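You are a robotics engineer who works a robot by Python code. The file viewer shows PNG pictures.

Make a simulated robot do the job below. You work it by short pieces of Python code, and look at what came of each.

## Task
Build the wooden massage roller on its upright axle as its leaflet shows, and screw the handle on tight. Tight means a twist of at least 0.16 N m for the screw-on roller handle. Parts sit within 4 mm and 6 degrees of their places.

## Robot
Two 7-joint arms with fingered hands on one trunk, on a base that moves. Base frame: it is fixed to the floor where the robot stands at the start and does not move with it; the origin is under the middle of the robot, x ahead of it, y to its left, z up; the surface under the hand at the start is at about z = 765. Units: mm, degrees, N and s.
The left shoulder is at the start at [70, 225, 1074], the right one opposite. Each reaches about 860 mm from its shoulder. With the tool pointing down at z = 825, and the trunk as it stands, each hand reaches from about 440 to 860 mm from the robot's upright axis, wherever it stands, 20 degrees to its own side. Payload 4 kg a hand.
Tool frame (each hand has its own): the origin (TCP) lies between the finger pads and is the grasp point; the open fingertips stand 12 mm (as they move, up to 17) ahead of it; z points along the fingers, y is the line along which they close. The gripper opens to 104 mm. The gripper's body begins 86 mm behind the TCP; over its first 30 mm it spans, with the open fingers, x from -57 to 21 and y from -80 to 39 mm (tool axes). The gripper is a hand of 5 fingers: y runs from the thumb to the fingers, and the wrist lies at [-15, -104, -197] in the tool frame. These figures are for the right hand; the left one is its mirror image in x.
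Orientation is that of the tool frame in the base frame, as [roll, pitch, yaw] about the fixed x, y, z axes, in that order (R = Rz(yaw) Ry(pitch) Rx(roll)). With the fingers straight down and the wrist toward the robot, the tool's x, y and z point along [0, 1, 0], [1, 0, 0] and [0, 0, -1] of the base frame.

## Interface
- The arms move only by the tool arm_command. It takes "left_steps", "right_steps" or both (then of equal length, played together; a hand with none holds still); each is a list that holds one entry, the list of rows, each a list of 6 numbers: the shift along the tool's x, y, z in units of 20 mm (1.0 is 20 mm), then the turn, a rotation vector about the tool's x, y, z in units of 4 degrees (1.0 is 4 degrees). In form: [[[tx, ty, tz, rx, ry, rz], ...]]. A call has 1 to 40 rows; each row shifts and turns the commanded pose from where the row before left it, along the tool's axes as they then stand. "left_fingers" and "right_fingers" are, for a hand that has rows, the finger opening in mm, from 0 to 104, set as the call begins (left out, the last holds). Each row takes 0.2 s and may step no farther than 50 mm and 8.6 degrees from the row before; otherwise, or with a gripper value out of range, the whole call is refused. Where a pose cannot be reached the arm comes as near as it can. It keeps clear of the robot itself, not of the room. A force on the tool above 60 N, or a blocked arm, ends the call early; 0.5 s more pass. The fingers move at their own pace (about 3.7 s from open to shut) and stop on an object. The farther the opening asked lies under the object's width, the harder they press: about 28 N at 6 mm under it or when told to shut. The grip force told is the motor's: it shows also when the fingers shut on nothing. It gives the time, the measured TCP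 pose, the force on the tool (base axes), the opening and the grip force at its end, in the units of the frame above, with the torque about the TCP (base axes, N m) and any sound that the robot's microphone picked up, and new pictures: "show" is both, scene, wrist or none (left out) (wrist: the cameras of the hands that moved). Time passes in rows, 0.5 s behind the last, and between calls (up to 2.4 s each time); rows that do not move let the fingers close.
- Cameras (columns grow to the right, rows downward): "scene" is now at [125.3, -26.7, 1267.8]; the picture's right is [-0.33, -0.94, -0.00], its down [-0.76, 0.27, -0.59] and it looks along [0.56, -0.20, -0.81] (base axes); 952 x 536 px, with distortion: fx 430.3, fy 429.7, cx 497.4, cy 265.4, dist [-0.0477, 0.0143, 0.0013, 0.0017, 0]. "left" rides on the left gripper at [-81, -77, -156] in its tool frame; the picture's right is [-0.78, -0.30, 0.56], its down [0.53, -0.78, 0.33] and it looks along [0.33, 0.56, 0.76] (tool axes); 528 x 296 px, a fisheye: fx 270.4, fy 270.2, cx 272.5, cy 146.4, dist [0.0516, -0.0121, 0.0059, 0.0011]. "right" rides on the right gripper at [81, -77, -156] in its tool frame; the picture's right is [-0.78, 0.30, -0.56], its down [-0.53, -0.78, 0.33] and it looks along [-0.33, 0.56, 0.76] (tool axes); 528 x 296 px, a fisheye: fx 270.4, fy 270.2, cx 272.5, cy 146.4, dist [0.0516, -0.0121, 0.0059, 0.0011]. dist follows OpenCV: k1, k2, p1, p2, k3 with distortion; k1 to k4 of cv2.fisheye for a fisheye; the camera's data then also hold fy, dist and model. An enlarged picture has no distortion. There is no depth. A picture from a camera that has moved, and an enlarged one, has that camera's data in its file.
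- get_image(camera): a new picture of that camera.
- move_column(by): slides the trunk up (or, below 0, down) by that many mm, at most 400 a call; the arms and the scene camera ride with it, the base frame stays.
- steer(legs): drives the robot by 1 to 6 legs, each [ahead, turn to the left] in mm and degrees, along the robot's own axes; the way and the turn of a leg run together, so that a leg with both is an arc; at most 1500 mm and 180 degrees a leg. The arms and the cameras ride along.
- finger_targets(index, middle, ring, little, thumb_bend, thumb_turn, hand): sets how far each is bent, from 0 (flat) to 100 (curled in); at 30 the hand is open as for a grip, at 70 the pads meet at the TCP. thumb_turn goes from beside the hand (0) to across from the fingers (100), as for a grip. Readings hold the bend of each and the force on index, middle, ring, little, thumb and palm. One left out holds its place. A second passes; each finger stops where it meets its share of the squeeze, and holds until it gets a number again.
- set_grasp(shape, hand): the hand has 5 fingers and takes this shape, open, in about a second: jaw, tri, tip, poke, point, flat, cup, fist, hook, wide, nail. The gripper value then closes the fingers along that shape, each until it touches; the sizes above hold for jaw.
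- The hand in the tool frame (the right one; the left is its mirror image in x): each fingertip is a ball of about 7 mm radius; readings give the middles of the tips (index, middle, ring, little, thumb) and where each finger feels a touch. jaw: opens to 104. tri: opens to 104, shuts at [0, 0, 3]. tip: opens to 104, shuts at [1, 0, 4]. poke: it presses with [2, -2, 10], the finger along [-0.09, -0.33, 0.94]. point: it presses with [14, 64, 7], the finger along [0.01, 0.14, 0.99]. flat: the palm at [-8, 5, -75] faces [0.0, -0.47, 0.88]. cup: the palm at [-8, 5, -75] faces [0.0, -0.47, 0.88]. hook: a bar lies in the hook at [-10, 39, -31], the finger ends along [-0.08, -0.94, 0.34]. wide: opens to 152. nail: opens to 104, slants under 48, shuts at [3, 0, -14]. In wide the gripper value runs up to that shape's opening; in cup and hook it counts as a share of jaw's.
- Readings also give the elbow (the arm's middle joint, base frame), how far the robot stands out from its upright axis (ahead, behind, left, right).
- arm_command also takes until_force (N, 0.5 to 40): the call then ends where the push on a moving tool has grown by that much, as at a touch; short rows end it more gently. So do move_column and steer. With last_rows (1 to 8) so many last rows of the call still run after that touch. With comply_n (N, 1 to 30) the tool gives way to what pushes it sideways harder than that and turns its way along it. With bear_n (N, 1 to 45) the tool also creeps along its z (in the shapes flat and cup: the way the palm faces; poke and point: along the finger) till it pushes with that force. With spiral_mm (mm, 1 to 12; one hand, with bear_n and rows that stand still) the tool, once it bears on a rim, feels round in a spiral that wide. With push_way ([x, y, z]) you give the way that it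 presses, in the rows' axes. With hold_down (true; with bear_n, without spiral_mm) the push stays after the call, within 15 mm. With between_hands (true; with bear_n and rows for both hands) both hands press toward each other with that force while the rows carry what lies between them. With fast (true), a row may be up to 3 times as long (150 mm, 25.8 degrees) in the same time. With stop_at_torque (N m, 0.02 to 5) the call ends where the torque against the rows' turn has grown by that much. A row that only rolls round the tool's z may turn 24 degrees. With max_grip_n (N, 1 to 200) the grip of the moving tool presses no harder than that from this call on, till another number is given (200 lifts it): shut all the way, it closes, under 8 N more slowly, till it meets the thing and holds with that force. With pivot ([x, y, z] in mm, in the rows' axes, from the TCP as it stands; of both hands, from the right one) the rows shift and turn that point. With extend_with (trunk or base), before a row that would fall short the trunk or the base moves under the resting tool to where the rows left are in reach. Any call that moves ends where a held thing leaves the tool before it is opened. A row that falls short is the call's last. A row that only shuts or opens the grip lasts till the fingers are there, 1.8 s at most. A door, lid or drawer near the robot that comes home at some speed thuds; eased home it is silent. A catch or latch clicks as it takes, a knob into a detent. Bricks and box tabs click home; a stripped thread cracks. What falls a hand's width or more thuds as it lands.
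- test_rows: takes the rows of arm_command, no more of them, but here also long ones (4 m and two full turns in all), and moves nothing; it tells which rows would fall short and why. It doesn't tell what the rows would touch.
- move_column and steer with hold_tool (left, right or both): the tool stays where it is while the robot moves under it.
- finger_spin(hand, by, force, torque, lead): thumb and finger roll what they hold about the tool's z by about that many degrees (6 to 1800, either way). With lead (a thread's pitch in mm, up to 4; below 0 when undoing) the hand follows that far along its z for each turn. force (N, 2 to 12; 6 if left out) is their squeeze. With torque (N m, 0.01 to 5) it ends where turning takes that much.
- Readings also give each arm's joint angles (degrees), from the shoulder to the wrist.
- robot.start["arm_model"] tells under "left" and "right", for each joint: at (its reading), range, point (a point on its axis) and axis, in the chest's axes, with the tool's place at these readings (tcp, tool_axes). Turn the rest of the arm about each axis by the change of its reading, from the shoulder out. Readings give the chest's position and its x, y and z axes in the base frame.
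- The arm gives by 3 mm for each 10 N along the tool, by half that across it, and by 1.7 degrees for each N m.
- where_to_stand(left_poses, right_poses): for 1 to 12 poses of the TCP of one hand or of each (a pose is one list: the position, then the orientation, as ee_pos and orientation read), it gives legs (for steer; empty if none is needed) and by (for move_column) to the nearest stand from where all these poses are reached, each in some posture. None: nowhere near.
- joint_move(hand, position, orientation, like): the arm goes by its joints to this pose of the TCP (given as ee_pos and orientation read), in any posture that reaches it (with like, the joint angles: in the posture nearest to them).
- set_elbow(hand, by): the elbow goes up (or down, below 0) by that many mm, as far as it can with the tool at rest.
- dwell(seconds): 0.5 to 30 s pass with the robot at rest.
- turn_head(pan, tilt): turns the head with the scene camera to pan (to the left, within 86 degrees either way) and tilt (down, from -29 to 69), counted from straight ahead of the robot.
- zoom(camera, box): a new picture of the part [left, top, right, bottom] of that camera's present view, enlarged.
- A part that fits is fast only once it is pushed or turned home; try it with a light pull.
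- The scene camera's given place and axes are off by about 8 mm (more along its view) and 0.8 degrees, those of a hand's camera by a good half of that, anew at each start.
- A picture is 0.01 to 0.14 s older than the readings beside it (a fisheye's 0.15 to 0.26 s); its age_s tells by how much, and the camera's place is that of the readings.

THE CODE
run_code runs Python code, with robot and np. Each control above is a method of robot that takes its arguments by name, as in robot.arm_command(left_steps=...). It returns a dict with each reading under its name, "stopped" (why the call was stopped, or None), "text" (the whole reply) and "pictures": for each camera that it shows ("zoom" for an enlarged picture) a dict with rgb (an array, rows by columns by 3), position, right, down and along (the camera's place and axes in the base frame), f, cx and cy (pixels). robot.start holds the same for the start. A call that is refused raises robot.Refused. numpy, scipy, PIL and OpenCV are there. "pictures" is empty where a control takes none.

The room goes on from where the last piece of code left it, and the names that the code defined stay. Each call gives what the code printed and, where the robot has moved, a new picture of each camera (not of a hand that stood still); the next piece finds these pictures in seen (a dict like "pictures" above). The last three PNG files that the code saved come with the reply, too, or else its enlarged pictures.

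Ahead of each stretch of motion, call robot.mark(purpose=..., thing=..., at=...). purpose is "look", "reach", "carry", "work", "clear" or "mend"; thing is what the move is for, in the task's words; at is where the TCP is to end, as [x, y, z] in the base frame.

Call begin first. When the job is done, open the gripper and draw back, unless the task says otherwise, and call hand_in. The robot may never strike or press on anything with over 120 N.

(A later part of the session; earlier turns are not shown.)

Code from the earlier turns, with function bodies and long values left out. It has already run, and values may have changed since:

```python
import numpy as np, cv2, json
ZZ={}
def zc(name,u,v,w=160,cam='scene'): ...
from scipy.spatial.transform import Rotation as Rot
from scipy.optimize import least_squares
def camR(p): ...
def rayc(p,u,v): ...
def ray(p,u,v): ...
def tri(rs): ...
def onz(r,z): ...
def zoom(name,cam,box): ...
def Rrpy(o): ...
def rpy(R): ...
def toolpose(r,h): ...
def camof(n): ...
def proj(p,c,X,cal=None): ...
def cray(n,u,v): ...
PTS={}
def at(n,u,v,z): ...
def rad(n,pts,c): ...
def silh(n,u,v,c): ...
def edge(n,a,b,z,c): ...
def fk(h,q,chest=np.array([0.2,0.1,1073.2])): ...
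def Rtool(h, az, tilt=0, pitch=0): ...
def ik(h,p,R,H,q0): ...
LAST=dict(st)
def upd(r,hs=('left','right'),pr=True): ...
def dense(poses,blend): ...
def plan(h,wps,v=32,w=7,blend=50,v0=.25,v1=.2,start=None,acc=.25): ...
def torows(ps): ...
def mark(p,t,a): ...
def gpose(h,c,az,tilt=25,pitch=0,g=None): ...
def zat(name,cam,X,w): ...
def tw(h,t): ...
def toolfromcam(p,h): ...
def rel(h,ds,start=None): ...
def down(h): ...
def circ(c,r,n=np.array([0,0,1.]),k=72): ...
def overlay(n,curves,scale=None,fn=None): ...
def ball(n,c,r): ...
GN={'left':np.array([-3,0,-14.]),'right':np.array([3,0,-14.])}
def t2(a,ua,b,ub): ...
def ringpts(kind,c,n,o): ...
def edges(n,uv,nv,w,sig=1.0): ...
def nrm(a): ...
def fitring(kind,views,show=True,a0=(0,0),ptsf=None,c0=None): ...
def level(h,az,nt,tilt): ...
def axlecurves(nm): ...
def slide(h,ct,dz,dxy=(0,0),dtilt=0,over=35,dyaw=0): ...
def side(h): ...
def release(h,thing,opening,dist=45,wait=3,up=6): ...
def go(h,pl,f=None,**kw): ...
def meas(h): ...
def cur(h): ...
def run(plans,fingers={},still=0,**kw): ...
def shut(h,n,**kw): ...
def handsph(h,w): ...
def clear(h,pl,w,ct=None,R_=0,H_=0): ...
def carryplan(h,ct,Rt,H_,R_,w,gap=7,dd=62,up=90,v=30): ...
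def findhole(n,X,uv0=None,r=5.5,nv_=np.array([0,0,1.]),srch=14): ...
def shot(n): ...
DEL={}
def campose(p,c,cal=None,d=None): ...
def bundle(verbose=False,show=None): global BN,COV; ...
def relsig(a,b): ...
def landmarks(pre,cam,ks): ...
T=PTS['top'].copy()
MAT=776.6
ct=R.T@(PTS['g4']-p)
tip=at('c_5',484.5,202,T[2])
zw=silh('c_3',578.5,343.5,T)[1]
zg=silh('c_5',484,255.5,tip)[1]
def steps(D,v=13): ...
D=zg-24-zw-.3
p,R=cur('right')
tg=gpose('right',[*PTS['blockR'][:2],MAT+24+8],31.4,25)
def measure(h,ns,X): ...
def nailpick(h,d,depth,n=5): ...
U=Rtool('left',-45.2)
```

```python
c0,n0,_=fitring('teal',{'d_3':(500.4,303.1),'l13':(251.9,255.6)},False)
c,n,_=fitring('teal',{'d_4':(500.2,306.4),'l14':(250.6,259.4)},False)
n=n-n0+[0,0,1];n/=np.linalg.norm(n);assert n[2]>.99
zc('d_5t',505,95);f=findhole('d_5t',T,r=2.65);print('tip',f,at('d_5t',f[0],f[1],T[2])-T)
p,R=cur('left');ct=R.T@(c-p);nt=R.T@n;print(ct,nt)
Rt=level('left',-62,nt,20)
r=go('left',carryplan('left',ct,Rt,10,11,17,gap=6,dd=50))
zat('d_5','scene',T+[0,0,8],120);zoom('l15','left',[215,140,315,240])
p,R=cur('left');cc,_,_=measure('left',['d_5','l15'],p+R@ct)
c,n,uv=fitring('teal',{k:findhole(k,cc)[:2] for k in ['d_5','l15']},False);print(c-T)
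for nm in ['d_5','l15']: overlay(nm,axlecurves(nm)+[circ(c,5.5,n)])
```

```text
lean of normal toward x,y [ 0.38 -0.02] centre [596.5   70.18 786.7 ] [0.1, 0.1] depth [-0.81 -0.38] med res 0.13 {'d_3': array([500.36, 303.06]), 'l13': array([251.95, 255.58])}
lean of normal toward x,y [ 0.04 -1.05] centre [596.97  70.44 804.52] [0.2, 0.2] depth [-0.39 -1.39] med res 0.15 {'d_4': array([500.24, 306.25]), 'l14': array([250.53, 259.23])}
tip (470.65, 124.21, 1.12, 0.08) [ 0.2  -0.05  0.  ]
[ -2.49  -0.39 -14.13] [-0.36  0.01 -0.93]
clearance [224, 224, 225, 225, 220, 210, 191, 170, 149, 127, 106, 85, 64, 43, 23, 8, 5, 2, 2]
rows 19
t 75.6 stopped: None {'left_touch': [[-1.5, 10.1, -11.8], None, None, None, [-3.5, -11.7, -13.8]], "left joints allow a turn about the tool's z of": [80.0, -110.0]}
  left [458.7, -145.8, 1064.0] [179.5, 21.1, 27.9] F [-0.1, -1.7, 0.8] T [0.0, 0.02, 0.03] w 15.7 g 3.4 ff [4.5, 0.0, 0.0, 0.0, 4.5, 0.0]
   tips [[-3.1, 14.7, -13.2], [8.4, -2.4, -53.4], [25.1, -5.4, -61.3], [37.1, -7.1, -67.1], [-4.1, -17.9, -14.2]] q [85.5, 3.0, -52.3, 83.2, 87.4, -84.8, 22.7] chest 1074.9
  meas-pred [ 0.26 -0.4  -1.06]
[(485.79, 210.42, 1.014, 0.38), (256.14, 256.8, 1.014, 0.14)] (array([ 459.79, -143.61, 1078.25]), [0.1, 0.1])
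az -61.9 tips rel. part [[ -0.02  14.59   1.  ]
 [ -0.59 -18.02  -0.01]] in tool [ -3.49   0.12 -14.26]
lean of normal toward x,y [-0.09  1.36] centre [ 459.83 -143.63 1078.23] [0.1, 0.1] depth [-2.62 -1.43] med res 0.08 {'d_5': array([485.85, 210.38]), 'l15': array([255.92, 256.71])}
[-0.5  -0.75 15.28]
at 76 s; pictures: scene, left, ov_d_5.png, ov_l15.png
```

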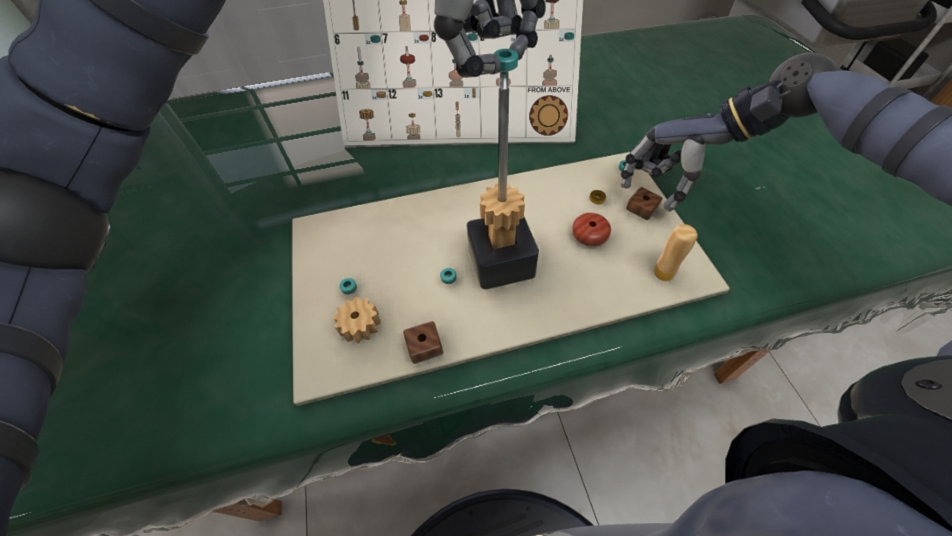

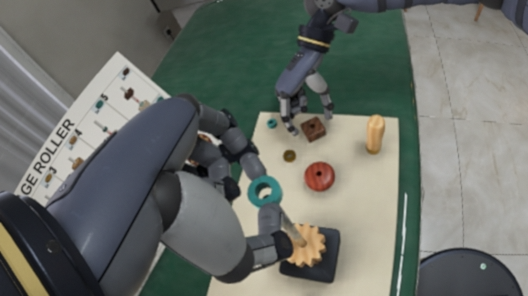

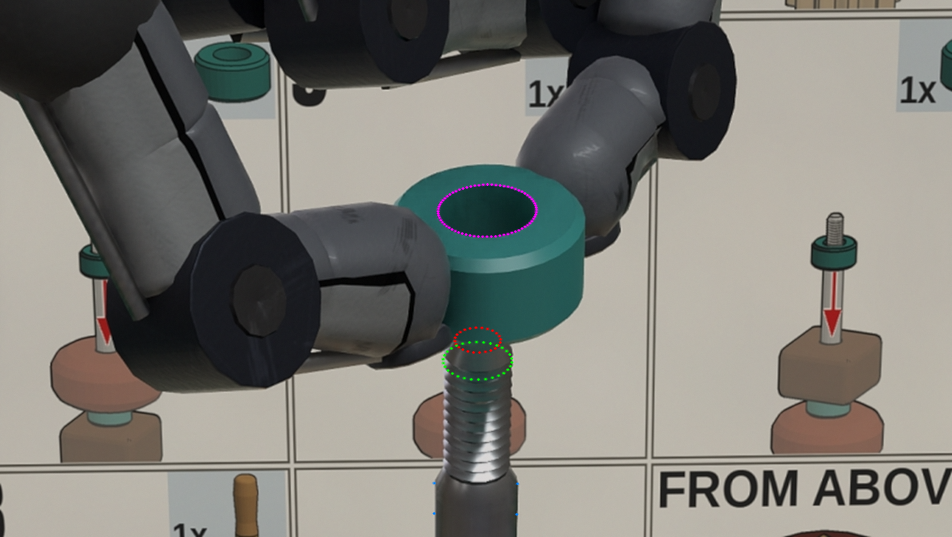

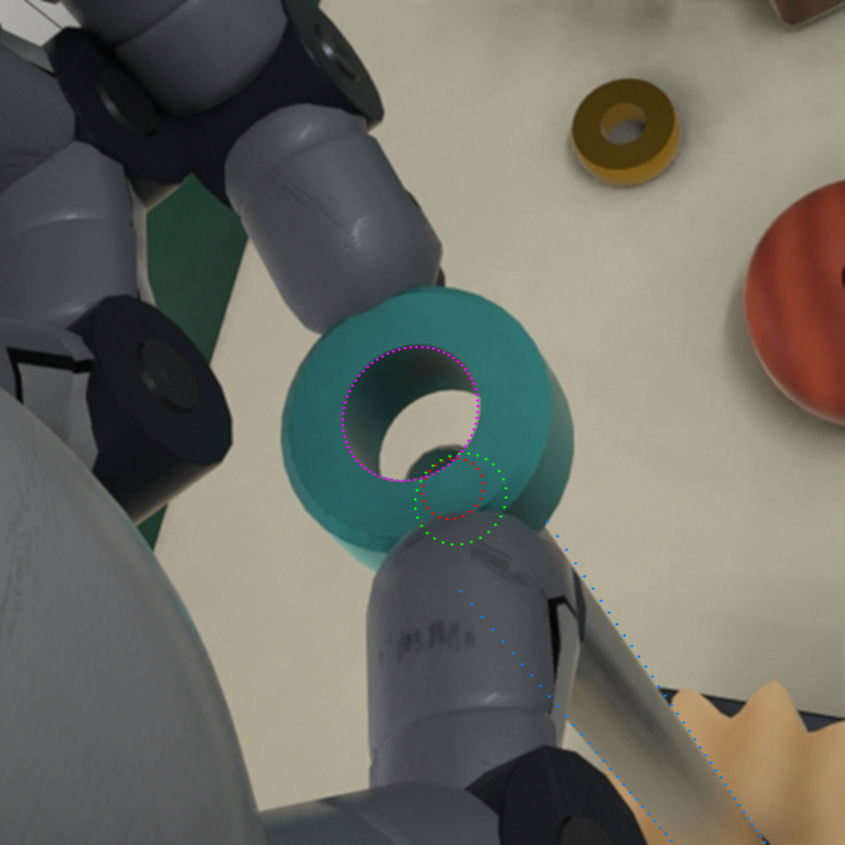

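```python
Tt=t2('d_5',proj(ZZ['d_5'],'scene',T),'l15',proj(ZZ['l15'],'left',T)+[-6,-4]);off=c-Tt[0];print(Tt,off)
off=.7*off+.3*(c-T);assert np.linalg.norm(off[:2])<2.5
def thread(h,off,n=8,f=2.5):
    d=np.array([-off[0],-off[1],0])
    r=run({h:rel(h,[d*.6+[0,0,-1.5],d*.4+[0,0,-2.5]]+[[0,0,-4]]*n)},until_force=f)
    return r,T[2]+off[2]-4-4*n
p,R=cur('left');ct=R.T@(T+off-p)
r,z=thread('left',off)
zat('d_6','scene',T+[0,0,-5],120);f=findhole('d_6',T,r=2.9);tip=at('d_6',f[0],f[1],T[2]);print(f,tip-T,z)
print('gear top',silh('d_1',512.5,165.5,T))
if r['stopped'] is None and np.linalg.norm(tip-T)<2.5:
    r=go('left',slide('left',ct,steps(z-913.3),(T-tip)[:2],2.5))
    p,R=cur('left');print(p+R@ct);zat('d_7','scene',p+R@ct,140)
```

```text
(array([ 461.52, -143.46, 1062.25]), [0.1, 0.1]) [-1.69 -0.17 15.98]
rows 10
t 78.0 stopped: None {'left_touch': [[-2.8, 9.7, -13.3], None, None, None, [-3.4, -12.9, -13.7]], "left joints allow a turn about the tool's z of": [90.0, -110.0]}
  left [459.9, -145.9, 1027.3] [179.6, 21.1, 27.9] F [0.0, -0.7, 0.2] T [0.02, 0.0, 0.01] w 16.0 g 2.6 ff [4.3, 0.1, 0.0, 0.0, 4.3, 0.0]
   tips [[-3.1, 14.7, -13.2], [8.4, -2.4, -53.4], [25.1, -5.4, -61.3], [37.1, -7.1, -67.1], [-2.8, -16.7, -15.5]] q [82.0, 4.7, -55.1, 86.0, 86.0, -81.6, 22.2] chest 1075.0
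  meas-pred [-0.16 -0.62 -1.17]
(477.17, 229.04, 1.027, 0.07) [ 0.21 -0.13  0.  ] 1042.719882237424
gear top (-0.11, 901.2)
rows 15
t 81.1 stopped: None {'left_touch': [[-3.1, 8.9, -12.5], None, None, None, [-1.3, -12.1, -14.7]], "left joints allow a turn about the tool's z of": [90.0, -130.0]}
  left [459.5, -146.3, 900.4] [179.4, 23.3, 27.8] F [-0.9, 0.3, -0.3] T [-0.02, -0.02, 0.01] w 16.5 g 3.3 ff [4.3, 0.1, 0.0, 0.0, 4.1, 0.0]
   tips [[-2.6, 14.5, -13.4], [8.4, -2.4, -53.4], [25.1, -5.4, -61.3], [37.1, -7.1, -67.1], [-1.9, -17.8, -14.3]] q [67.3, 8.4, -60.7, 90.1, 78.7, -72.5, 17.3] chest 1075.0
  meas-pred [-0.33 -0.6   1.42]
[ 459.94 -143.11  913.38]
at 81 s; pictures: scene, left, 234_zoom.png, 239_zoom.png
```

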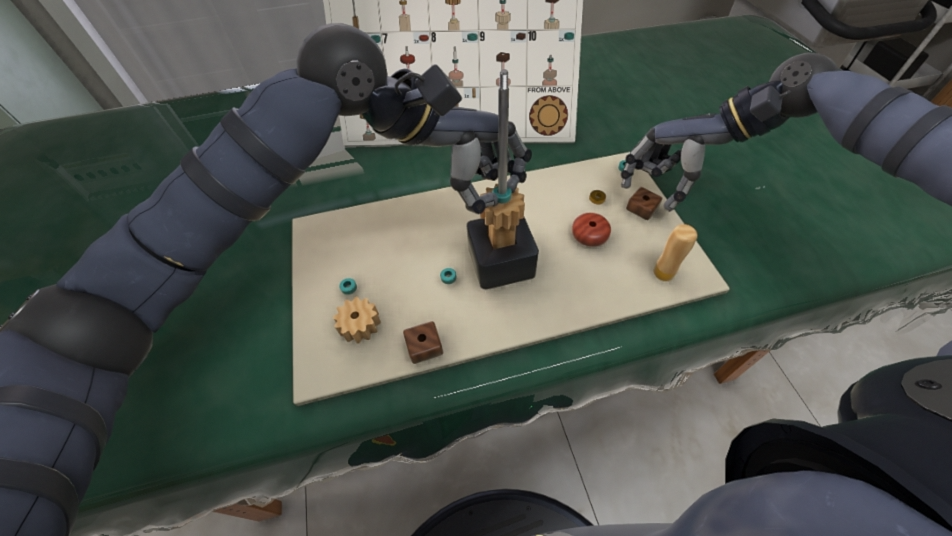

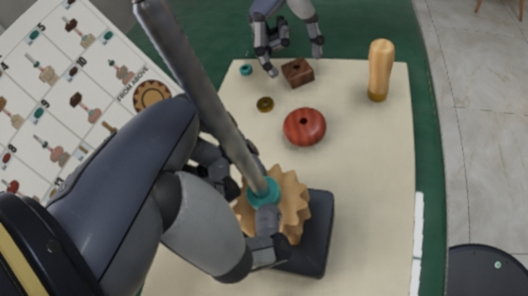

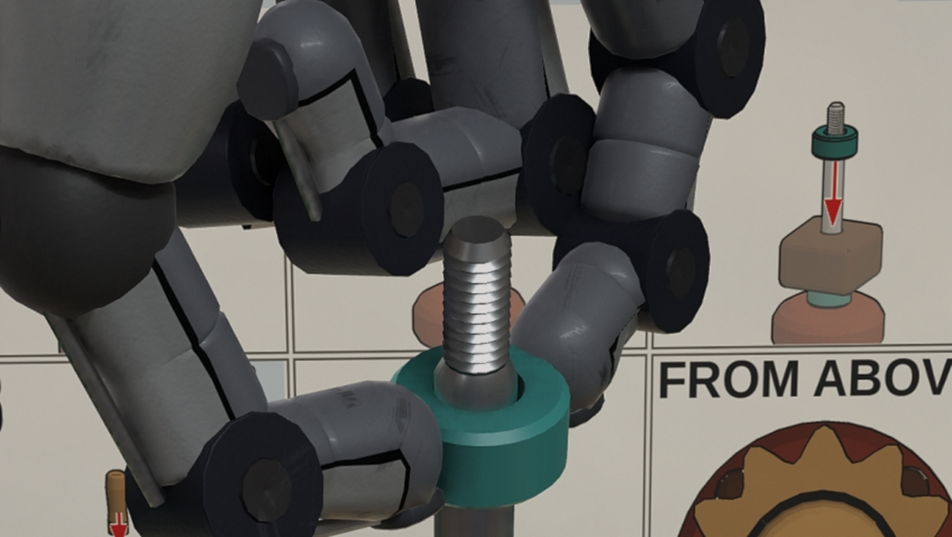

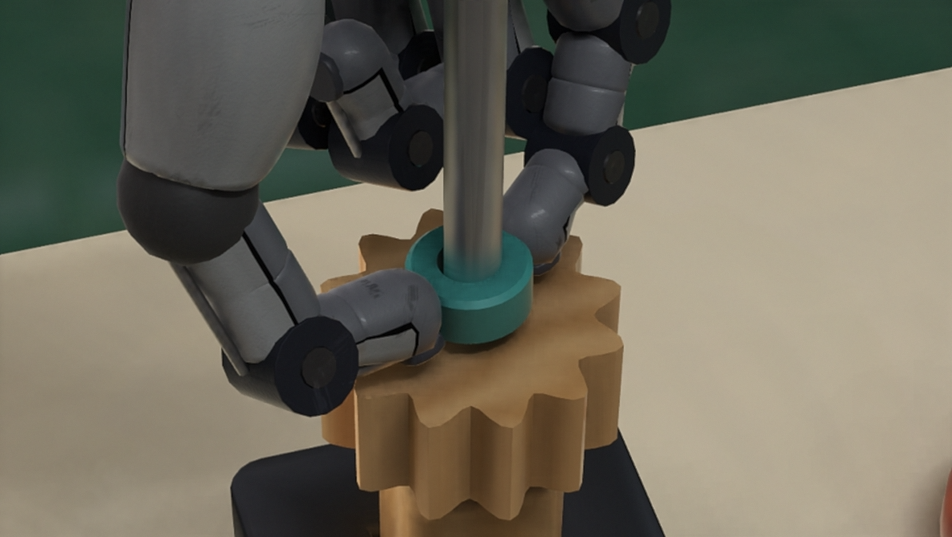

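```python
r=release('left','teal spacer',34)
tg=gpose('left',[*PTS['tealNL'][:2],MAT+8+12],-62,20,g=GN['left'])
mark('reach','teal spacer',tg[0]-[0,0,12])
pl=plan('left',[(tg[0]+[12,-30,70],tg[1]),tg],blend=50);print(clear('left',pl,34))
r=go('left',pl,34)
zc('e_1',495,220,190)
zat('e_2','scene',PTS['blockR']+[0,0,5],130);zoom('r6','right',[200,130,340,270])
c,U,ctl=measure('right',['e_2','r6'],PTS['blockR'])
```

```text
rows 8
t 84.0 stopped: None {"left joints allow a turn about the tool's z of": [80.0, -130.0]}
  left [499.6, -124.5, 904.8] [179.3, 23.4, 27.9] F [0.2, -0.2, -0.4] T [-0.01, 0.01, 0.03] w 33.9 g 0.1 ff [0.0, 0.0, 0.0, 0.1, 0.0, 0.0]
   tips [[-2.0, 23.9, -14.2], [8.9, -4.2, -46.8], [24.8, -6.7, -54.2], [36.1, -7.7, -61.7], [-1.5, -24.6, -15.1]] q [68.8, 9.1, -58.2, 83.1, 82.4, -74.1, 9.7] chest 1075.0
  meas-pred [-0.35  0.51 -0.02]
[35, 36, 41, 56, 77, 100, 123, 142, 154, 161, 164]
rows 11
t 86.8 stopped: None {"left joints allow a turn about the tool's z of": [150.0, -200.0]}
  left [485.3, 66.6, 781.3] [179.9, 20.3, 28.0] F [-0.2, -0.3, 0.1] T [0.01, 0.02, -0.01] w 33.9 g 0.0 ff [0.0, 0.1, 0.1, 0.0, 0.0, 0.0]
   tips [[-2.0, 23.9, -14.2], [8.9, -4.2, -46.8], [24.8, -6.7, -54.2], [36.1, -7.7, -61.7], [-1.5, -24.6, -15.1]] q [50.4, 36.9, -54.1, 97.2, 86.8, -69.6, -10.2] chest 1074.1
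  meas-pred [ 0.64 -0.18 -0.94]
[(467.1, 284.27, 0.991, 0.01), (266.16, 240.15, 1.002, 0.01)] (array([ 485.42, -385.03,  800.37]), [0.3, 0.3])
az 31.3 tips rel. part [[  1.37  33.48  -6.95]
 [  0.53 -36.91  -9.4 ]] in tool [-4.21  0.94 10.5 ]
at 87 s; pictures: scene, left, 246_zoom.png, 248_zoom.png, 249_zoom.png
```

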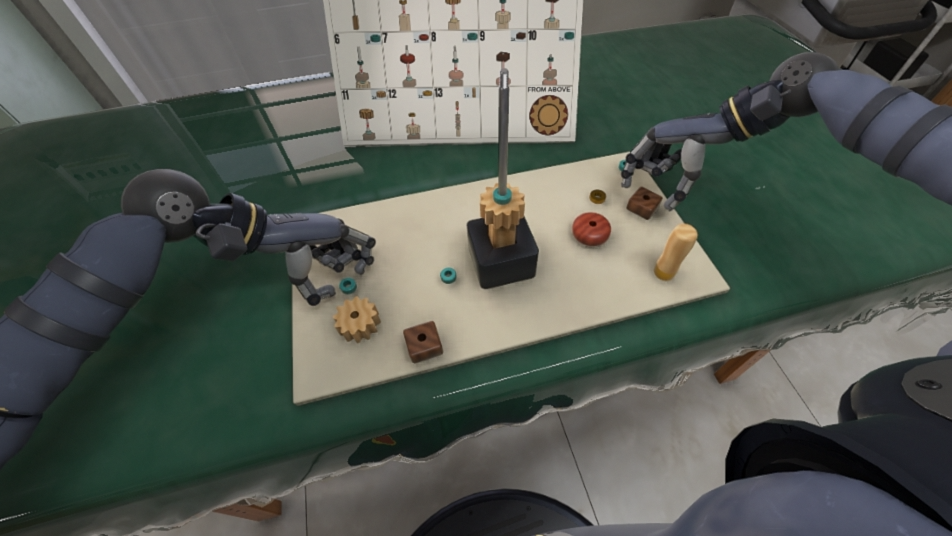

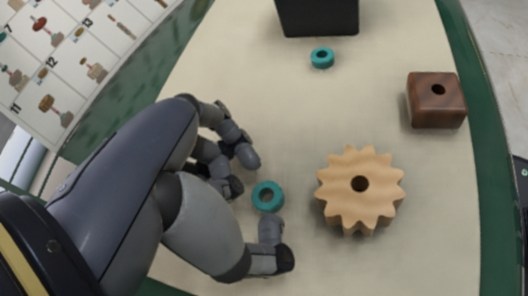

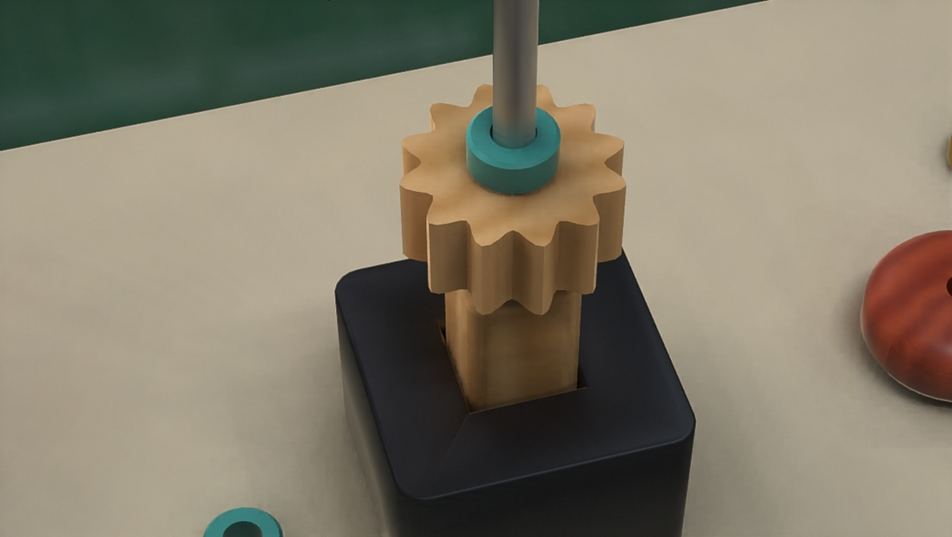

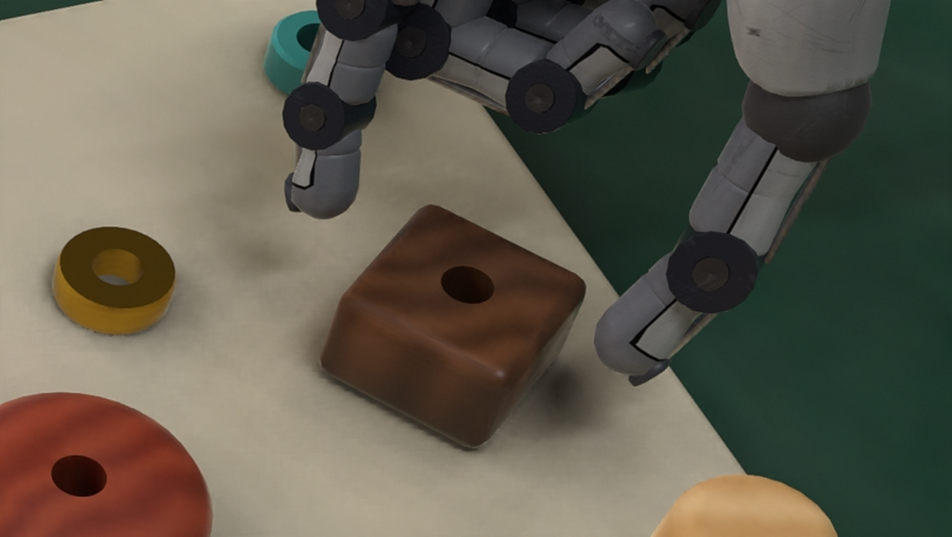

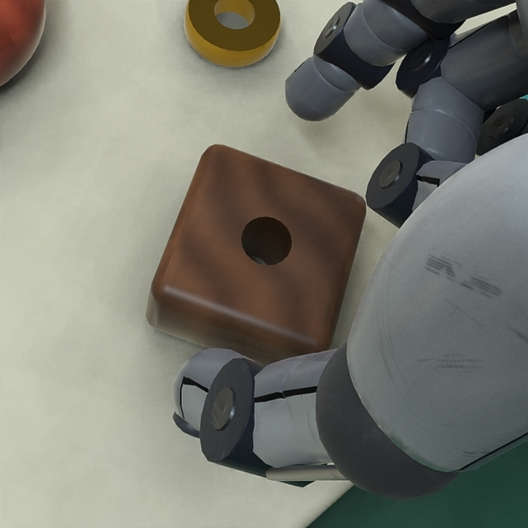

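```python
print('yaw',edge('r6',(225,147),(355,191),800,c),edge('r6',(202,155),(153,282),799,c),edge('e_2',(328,376),(465,447),777.5,c))
p,R=cur('right');tp=p+U@[-.9,1.8,18.2]
mark('reach','dark block',tp)
r=go('right',plan('right',[(tp,R)],v=10))
r=shut('right',8)
zat('e_3','scene',PTS['blockR']+[0,0,5],130);zoom('r7','right',[200,130,340,270])
c,U,ctl=measure('right',['e_3','r7'],PTS['blockR'])
assert 30<r['right_width']<41 and r['right_grasp_force']>4
p,R=cur('right');f=findhole('e_3',c);c=at('e_3',f[0],f[1],MAT+24);ct=R.T@(c-p);print(ct,ctl)
Rt=Rot.from_euler('z',86.6-31.4,degrees=True).as_matrix()@R
mark('carry','dark block',np.r_[T[:2],935.5]-Rt@ct)
r=go('right',carryplan('right',ct,Rt,24,25,38))
zat('e_4','scene',T+[0,0,15],150);zoom('r8','right',[200,130,340,270])
p,R=cur('right');c,U,ctl=measure('right',['e_4','r8'],p+R@ct);print(c-T)
```

```text
yaw (-57.1, -18.1) (-148.2, 19.7) (-147.9, 18.9)
rows 5
t 88.1 stopped: None {"right joints allow a turn about the tool's z of": [210.0, -80.0]}
  right [488.3, -386.0, 793.0] [-179.8, -25.0, 121.3] F [0.6, -0.1, -0.2] T [0.01, 0.02, 0.01] w 56.2 g 0.1 ff [0.1, 0.0, 0.0, 0.0, 0.0, 0.0]
   tips [[0.0, 34.4, 4.7], [-9.0, -2.8, -47.0], [-24.4, -6.2, -55.5], [-35.9, -9.7, -61.1], [0.2, -36.0, 2.3]] q [42.0, 75.9, -50.0, 86.3, 119.7, -59.9, -29.3] chest 1074.1
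  meas-pred [-0.54  0.79 -0.43]
rows 1
t 89.8 stopped: None {'left_mean force': [0.08, -0.11, 0.03], 'right_mean force': [-0.16, -0.07, 0.02], 'right_touch': [[-0.5, 18.6, 3.5], None, None, None, [0.5, -22.4, 3.0]], "right joints allow a turn about the tool's z of": [210.0, -80.0]}
  right [488.4, -385.9, 793.1] [-179.8, -24.9, 121.2] F [0.6, 0.8, -0.2] T [-0.02, -0.02, 0.0] w 36.0 g 8.2 ff [7.6, 0.0, 0.1, 0.0, 7.6, 0.0]
   tips [[0.1, 22.9, 4.2], [-8.5, -3.3, -53.1], [-24.9, -7.1, -60.4], [-35.7, -8.1, -65.9], [0.4, -26.3, 3.1]] q [42.0, 75.9, -50.0, 86.4, 119.7, -59.9, -29.2] chest 1074.1
  meas-pred [-0.31  0.63 -0.19]
[(467.03, 281.71, 0.99, 0.05), (278.49, 209.75, 0.999, 0.02)] (array([ 486.07, -384.77,  801.16]), [0.2, 0.2])
az 31.4 tips rel. part [[  0.59  23.69  11.47]
 [  0.4  -25.51  10.18]] in tool [ 4.36 -0.83 -6.37]
[ 4.48 -1.04 -5.75] [ 4.36 -0.83 -6.37]
clearance [214, 214, 214, 213, 207, 196, 178, 157, 136, 114, 93, 73, 56, 44, 38, 25, 21, 18, 10, 7]
rows 20
t 94.1 stopped: None {'right_touch': [[0.5, 18.3, 4.4], None, None, None, [-0.1, -22.5, 3.7]], "right joints allow a turn about the tool's z of": [170.0, -40.0]}
  right [463.3, -142.0, 1087.6] [-179.8, -25.1, 176.5] F [0.0, -0.6, 0.3] T [0.01, -0.02, -0.01] w 36.0 g 8.3 ff [7.5, 0.1, 0.0, 0.0, 7.5, 0.0]
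   tips [[0.1, 22.9, 4.2], [-8.5, -1.7, -58.3], [-25.0, -4.1, -66.7], [-37.4, -4.6, -71.1], [0.4, -26.3, 3.1]] q [90.7, 36.1, -55.7, 79.1, 126.5, -104.9, -17.9] chest 1074.6
  meas-pred [ 1.23  0.67 -0.15]
[(467.63, 145.53, 0.988, 0.16), (279.53, 210.72, 0.997, 0.05)] (array([ 462.01, -142.13, 1094.5 ]), [0.3, 0.3])
az 86.5 tips rel. part [[  0.75  24.26  12.25]
 [  0.56 -24.93  10.95]] in tool [ 4.58 -1.41 -7.14]
[ 1.69  0.75 31.55]
at 94 s; pictures: scene, right, 258_zoom.png, 263_zoom.png, 264_zoom.png
```

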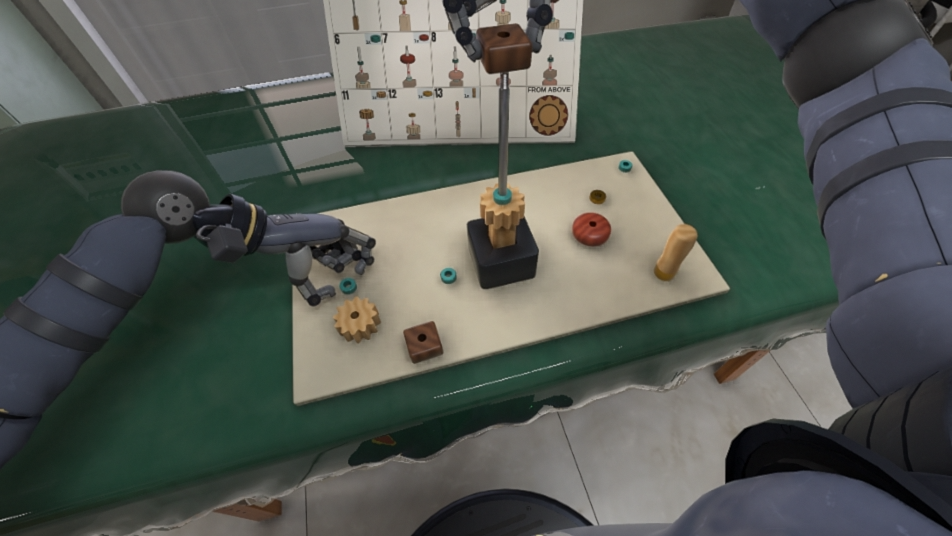

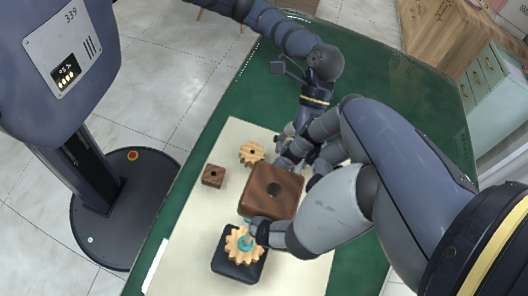

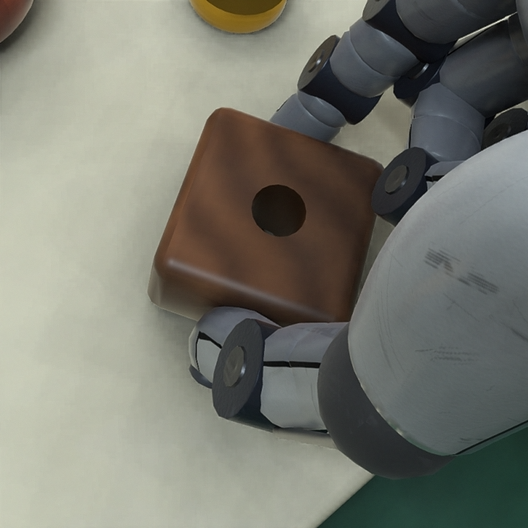

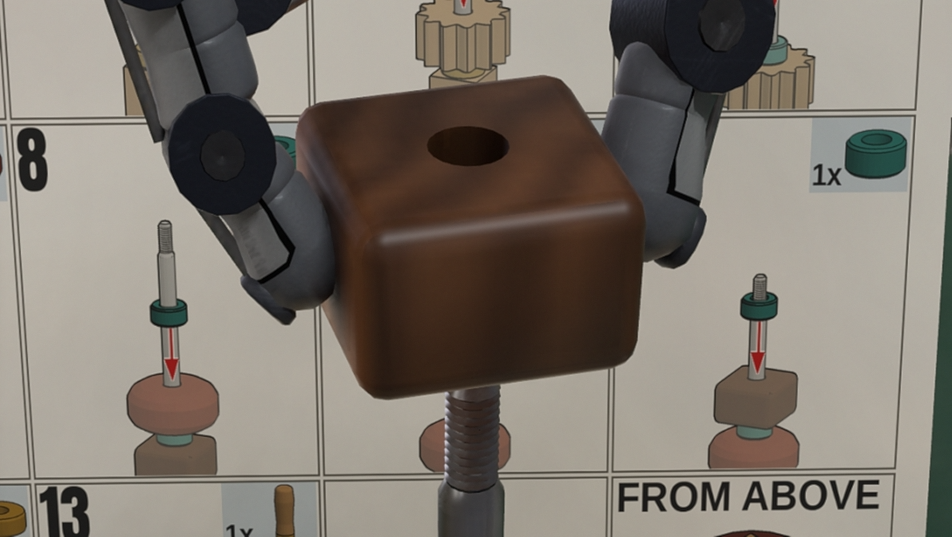

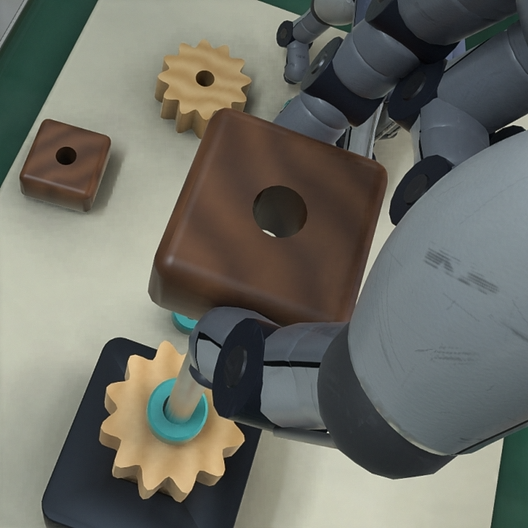

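```python
def fixshot(pre,cam,ks):
    O=[]
    for k in ks:
        n=pre+'_'+k;zat(n,cam,PTS[k],70);f=findhole(n,PTS[k])
        if f[3]<.3 and abs(f[2]-1)<.05: O.append((n,rayc(ZZ[n],f[0],f[1]),PTS[k]))
        else: print('bad',k,f)
    if not O: return
    def res(d):
        o,R=campose(ZZ[O[0][0]],cam,None,d)
        return np.concatenate([np.cross((X-o)@R,rc)/.3 for _,rc,X in O]+[d/np.array([.7]*3+[.1]*3)])
    s=least_squares(res,np.zeros(6));DEL[shot(O[0][0])]=s.x;print('shot',s.x)
def hover(h,ns,X):
    f=[findhole(n,X) for n in ns];rs=[cray(n,*a[:2]) for n,a in zip(ns,f)];c,e=tri(rs);o,d=rs[0];c=o+d*((c-o)@d);print('offset',c-T,e,f);return c
def tipnow(n):
    zat(n,'scene',T+[0,0,-8],140);f=findhole(n,T,r=2.9);tip=at(n,f[0],f[1],T[2]);print('tip',f,tip-T);return tip
fixshot('r8','right',['gearN','blockL']);c=hover('right',['e_4','r8'],c);off=c-T
print([silh('r8',u,v,T) for u,v in [(166,408),(191,418),(186,358)]],'teal top',silh('e_1',513.5,133.5,T))
assert np.linalg.norm(off[:2])<3
p,R=cur('right');ct=R.T@(c-p)
r,z=thread('right',off,9,3)
tip=tipnow('e_5')
if r['stopped'] is None and np.linalg.norm(tip-T)<2.5:
    r=go('right',slide('right',ct,steps(z-935.8),(T-tip)[:2]))
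    p,R=cur('right');print(p+R@ct);zat('e_6','scene',p+R@ct-[0,0,15],150)
```

```text
shot [ 0.09 -0.2  -0.27  0.06  0.02 -0.02]
offset [ 1.47  0.59 31.5 ] [0.4, 0.4] [(467.61, 145.53, 0.99, 0.21), (279.55, 210.77, 0.998, 0.03)]
[(-4.9, 910.5), (4.75, 913.2), (-4.79, 979.4)] teal top (-0.09, 911.1)
rows 11
t 96.8 stopped: None {'right_touch': [[0.3, 18.3, 4.3], None, None, None, [-0.5, -21.4, 3.0]], "right joints allow a turn about the tool's z of": [180.0, -40.0]}
  right [462.9, -141.7, 1046.1] [-179.9, -24.9, 176.4] F [0.0, 0.0, 0.1] T [0.0, 0.02, 0.0] w 36.0 g 8.2 ff [7.6, 0.0, 0.0, 0.1, 7.5, 0.1]
   tips [[0.1, 22.9, 4.2], [-8.5, -1.7, -58.3], [-25.0, -4.1, -66.7], [-37.4, -4.6, -71.1], [0.4, -26.3, 3.1]] q [86.5, 38.8, -57.6, 83.5, 125.4, -101.0, -20.5] chest 1075.0
  meas-pred [ 0.15  0.33 -0.8 ]
tip (478.49, 213.04, 1.017, 0.05) [ 0.15 -0.06  0.  ]
rows 14
t 99.8 stopped: None {'right_touch': [[-0.1, 17.4, 3.9], None, None, None, [0.1, -22.0, 3.4]], "right joints allow a turn about the tool's z of": [210.0, -60.0]}
  right [462.0, -143.3, 928.5] [-179.9, -24.9, 176.4] F [1.0, -0.4, -0.1] T [-0.02, 0.0, -0.01] w 36.0 g 7.9 ff [7.7, 0.0, 0.0, 0.0, 7.5, 0.0]
   tips [[0.1, 22.9, 4.2], [-8.5, -1.7, -58.3], [-25.0, -4.1, -66.7], [-37.4, -4.6, -71.1], [0.4, -26.3, 3.1]] q [73.9, 42.6, -60.9, 89.4, 118.9, -92.1, -28.8] chest 1074.6
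  meas-pred [ 0.77 -0.78  0.24]
[ 460.44 -142.96  935.63]
at 100 s; pictures: scene, right, 269_zoom.png, 273_zoom.png, 278_zoom.png
```

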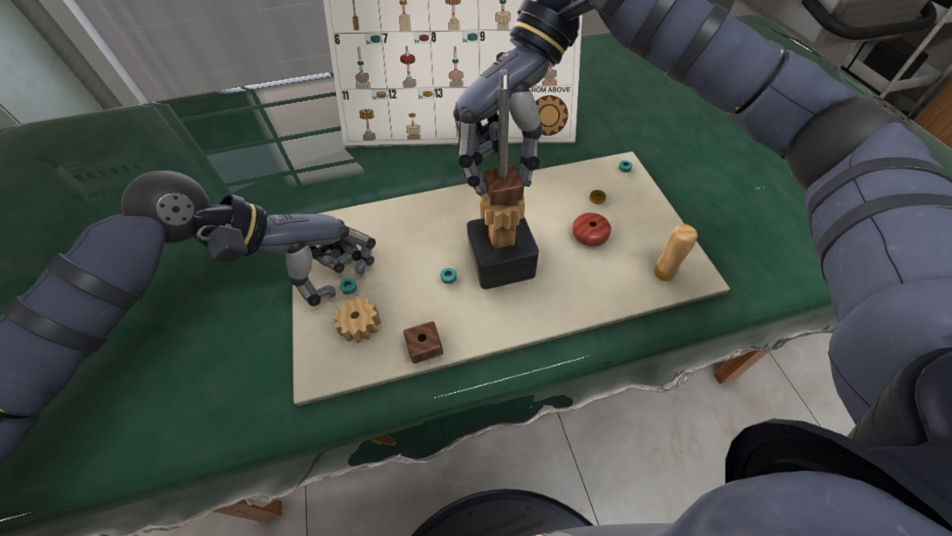

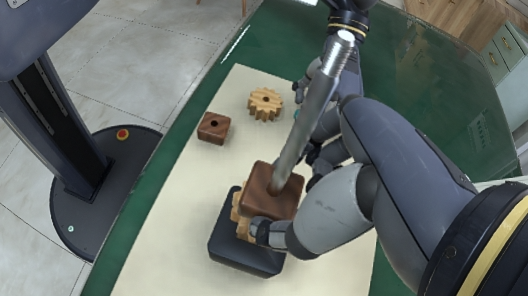

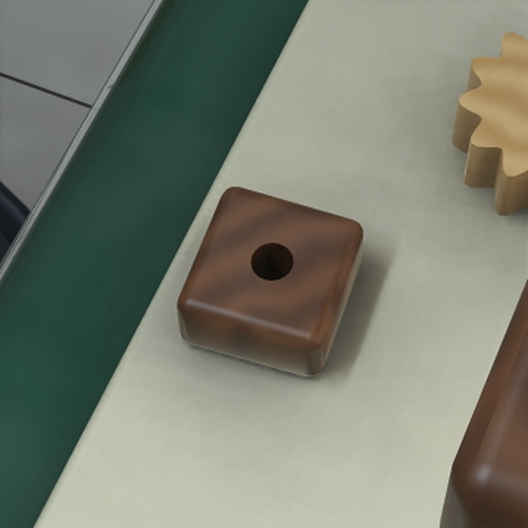

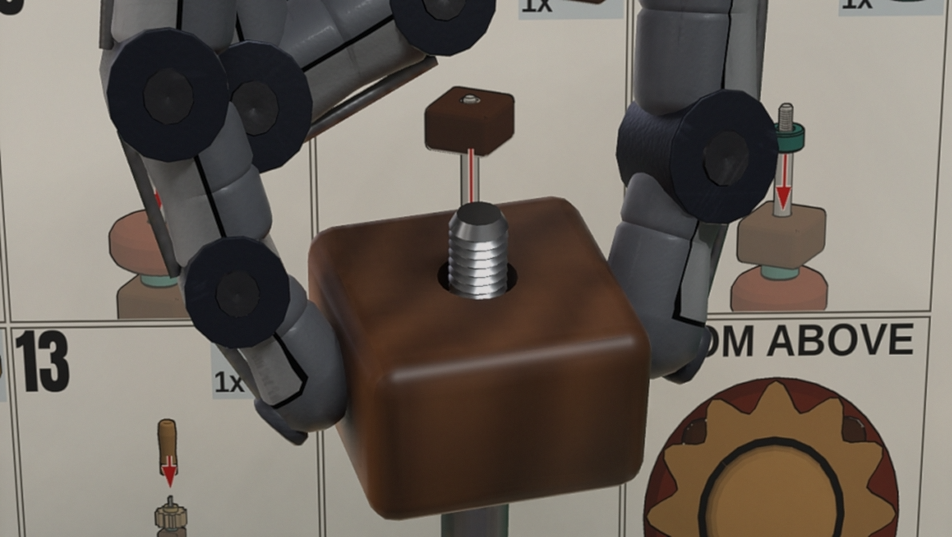

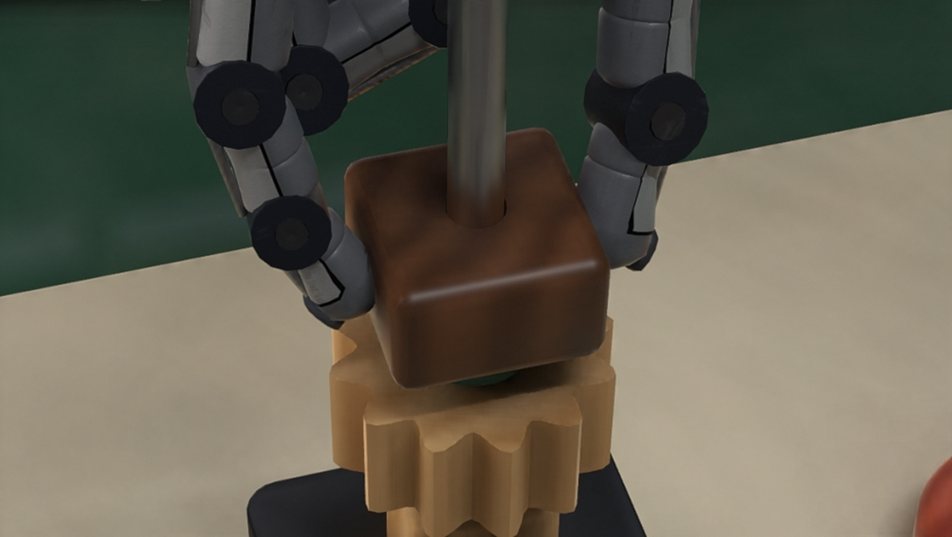

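```python
r=release('right','dark block',58,dist=55)
tg=gpose('right',[*PTS['red'][:2],MAT+24+6],55,25)
mark('reach','red ball',tg[0]-[0,0,18])
pl=plan('right',[(np.array([520,-228,915.]),Rtool('right',72,25)),(tg[0]+[3,3,35],tg[1]),tg],blend=[45,25]);print(clear('right',pl,66))
r=go('right',pl,72)
zc('f_1',495,210,190)
zat('f_2','scene',PTS['tealNL']+[0,0,10],120);zoom('l16','left',[215,140,315,240])
c,U,ctl=measure('left',['f_2','l16'],PTS['tealNL'])
def nailoff(h,ctl,U,top):
    R=cur(h)[1];g=np.array([-3 if h=='left' else 3,-.7,-14.5]);v=U.T@R@(ctl-g);print('shift',v);return U@[v[0],v[1],0],v[2]+top
d,dep=nailoff('left',ctl,U,1.5)
```

```text
rows 9
t 102.8 stopped: None {"right joints allow a turn about the tool's z of": [190.0, -40.0]}
  right [516.5, -146.1, 935.1] [-179.9, -24.9, 176.5] F [-0.4, 0.5, -0.2] T [-0.01, 0.0, -0.03] w 57.7 g 0.1 ff [0.0, 0.1, 0.0, 0.0, 0.0, 0.0]
   tips [[0.3, 35.9, 4.1], [-8.5, -3.6, -46.7], [-24.5, -6.7, -55.9], [-35.9, -8.7, -62.0], [-0.2, -36.9, 3.3]] q [77.4, 35.0, -61.2, 72.9, 116.8, -97.7, -35.5] chest 1074.6
  meas-pred [-0.27  0.16  0.62]
[52, 49, 49, 54, 65, 74, 82, 90, 93, 94]
rows 10
t 105.2 stopped: None {"right joints allow a turn about the tool's z of": [220.0, -130.0]}
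  right [466.3, -285.9, 810.1] [-179.9, -25.0, 145.0] F [0.8, 0.5, -0.7] T [0.0, 0.01, -0.01] w 71.4 g 0.1 ff [0.1, 0.1, 0.0, 0.0, 0.0, 0.0]
   tips [[0.8, 42.8, 3.5], [-8.5, -3.6, -46.7], [-24.5, -6.7, -55.9], [-35.9, -8.7, -62.0], [0.2, -43.9, 3.1]] q [53.9, 67.4, -58.6, 92.7, 117.2, -70.0, -32.8] chest 1073.0
  meas-pred [-0.23 -0.75 -0.1 ]
[(496.32, 299.34, 1.004, 0.05), (272.29, 280.97, 1.003, 0.06)] (array([486.61,  68.62, 786.05]), [0.4, 0.4])
az -62.1 tips rel. part [[  0.93  23.11  -9.95]
 [  1.71 -25.39 -10.51]] in tool [ 0.53  0.77 -4.59]
shift [-0.09  1.47 10.52]
at 105 s; pictures: scene, right, 285_zoom.png, 287_zoom.png, 288_zoom.png
```

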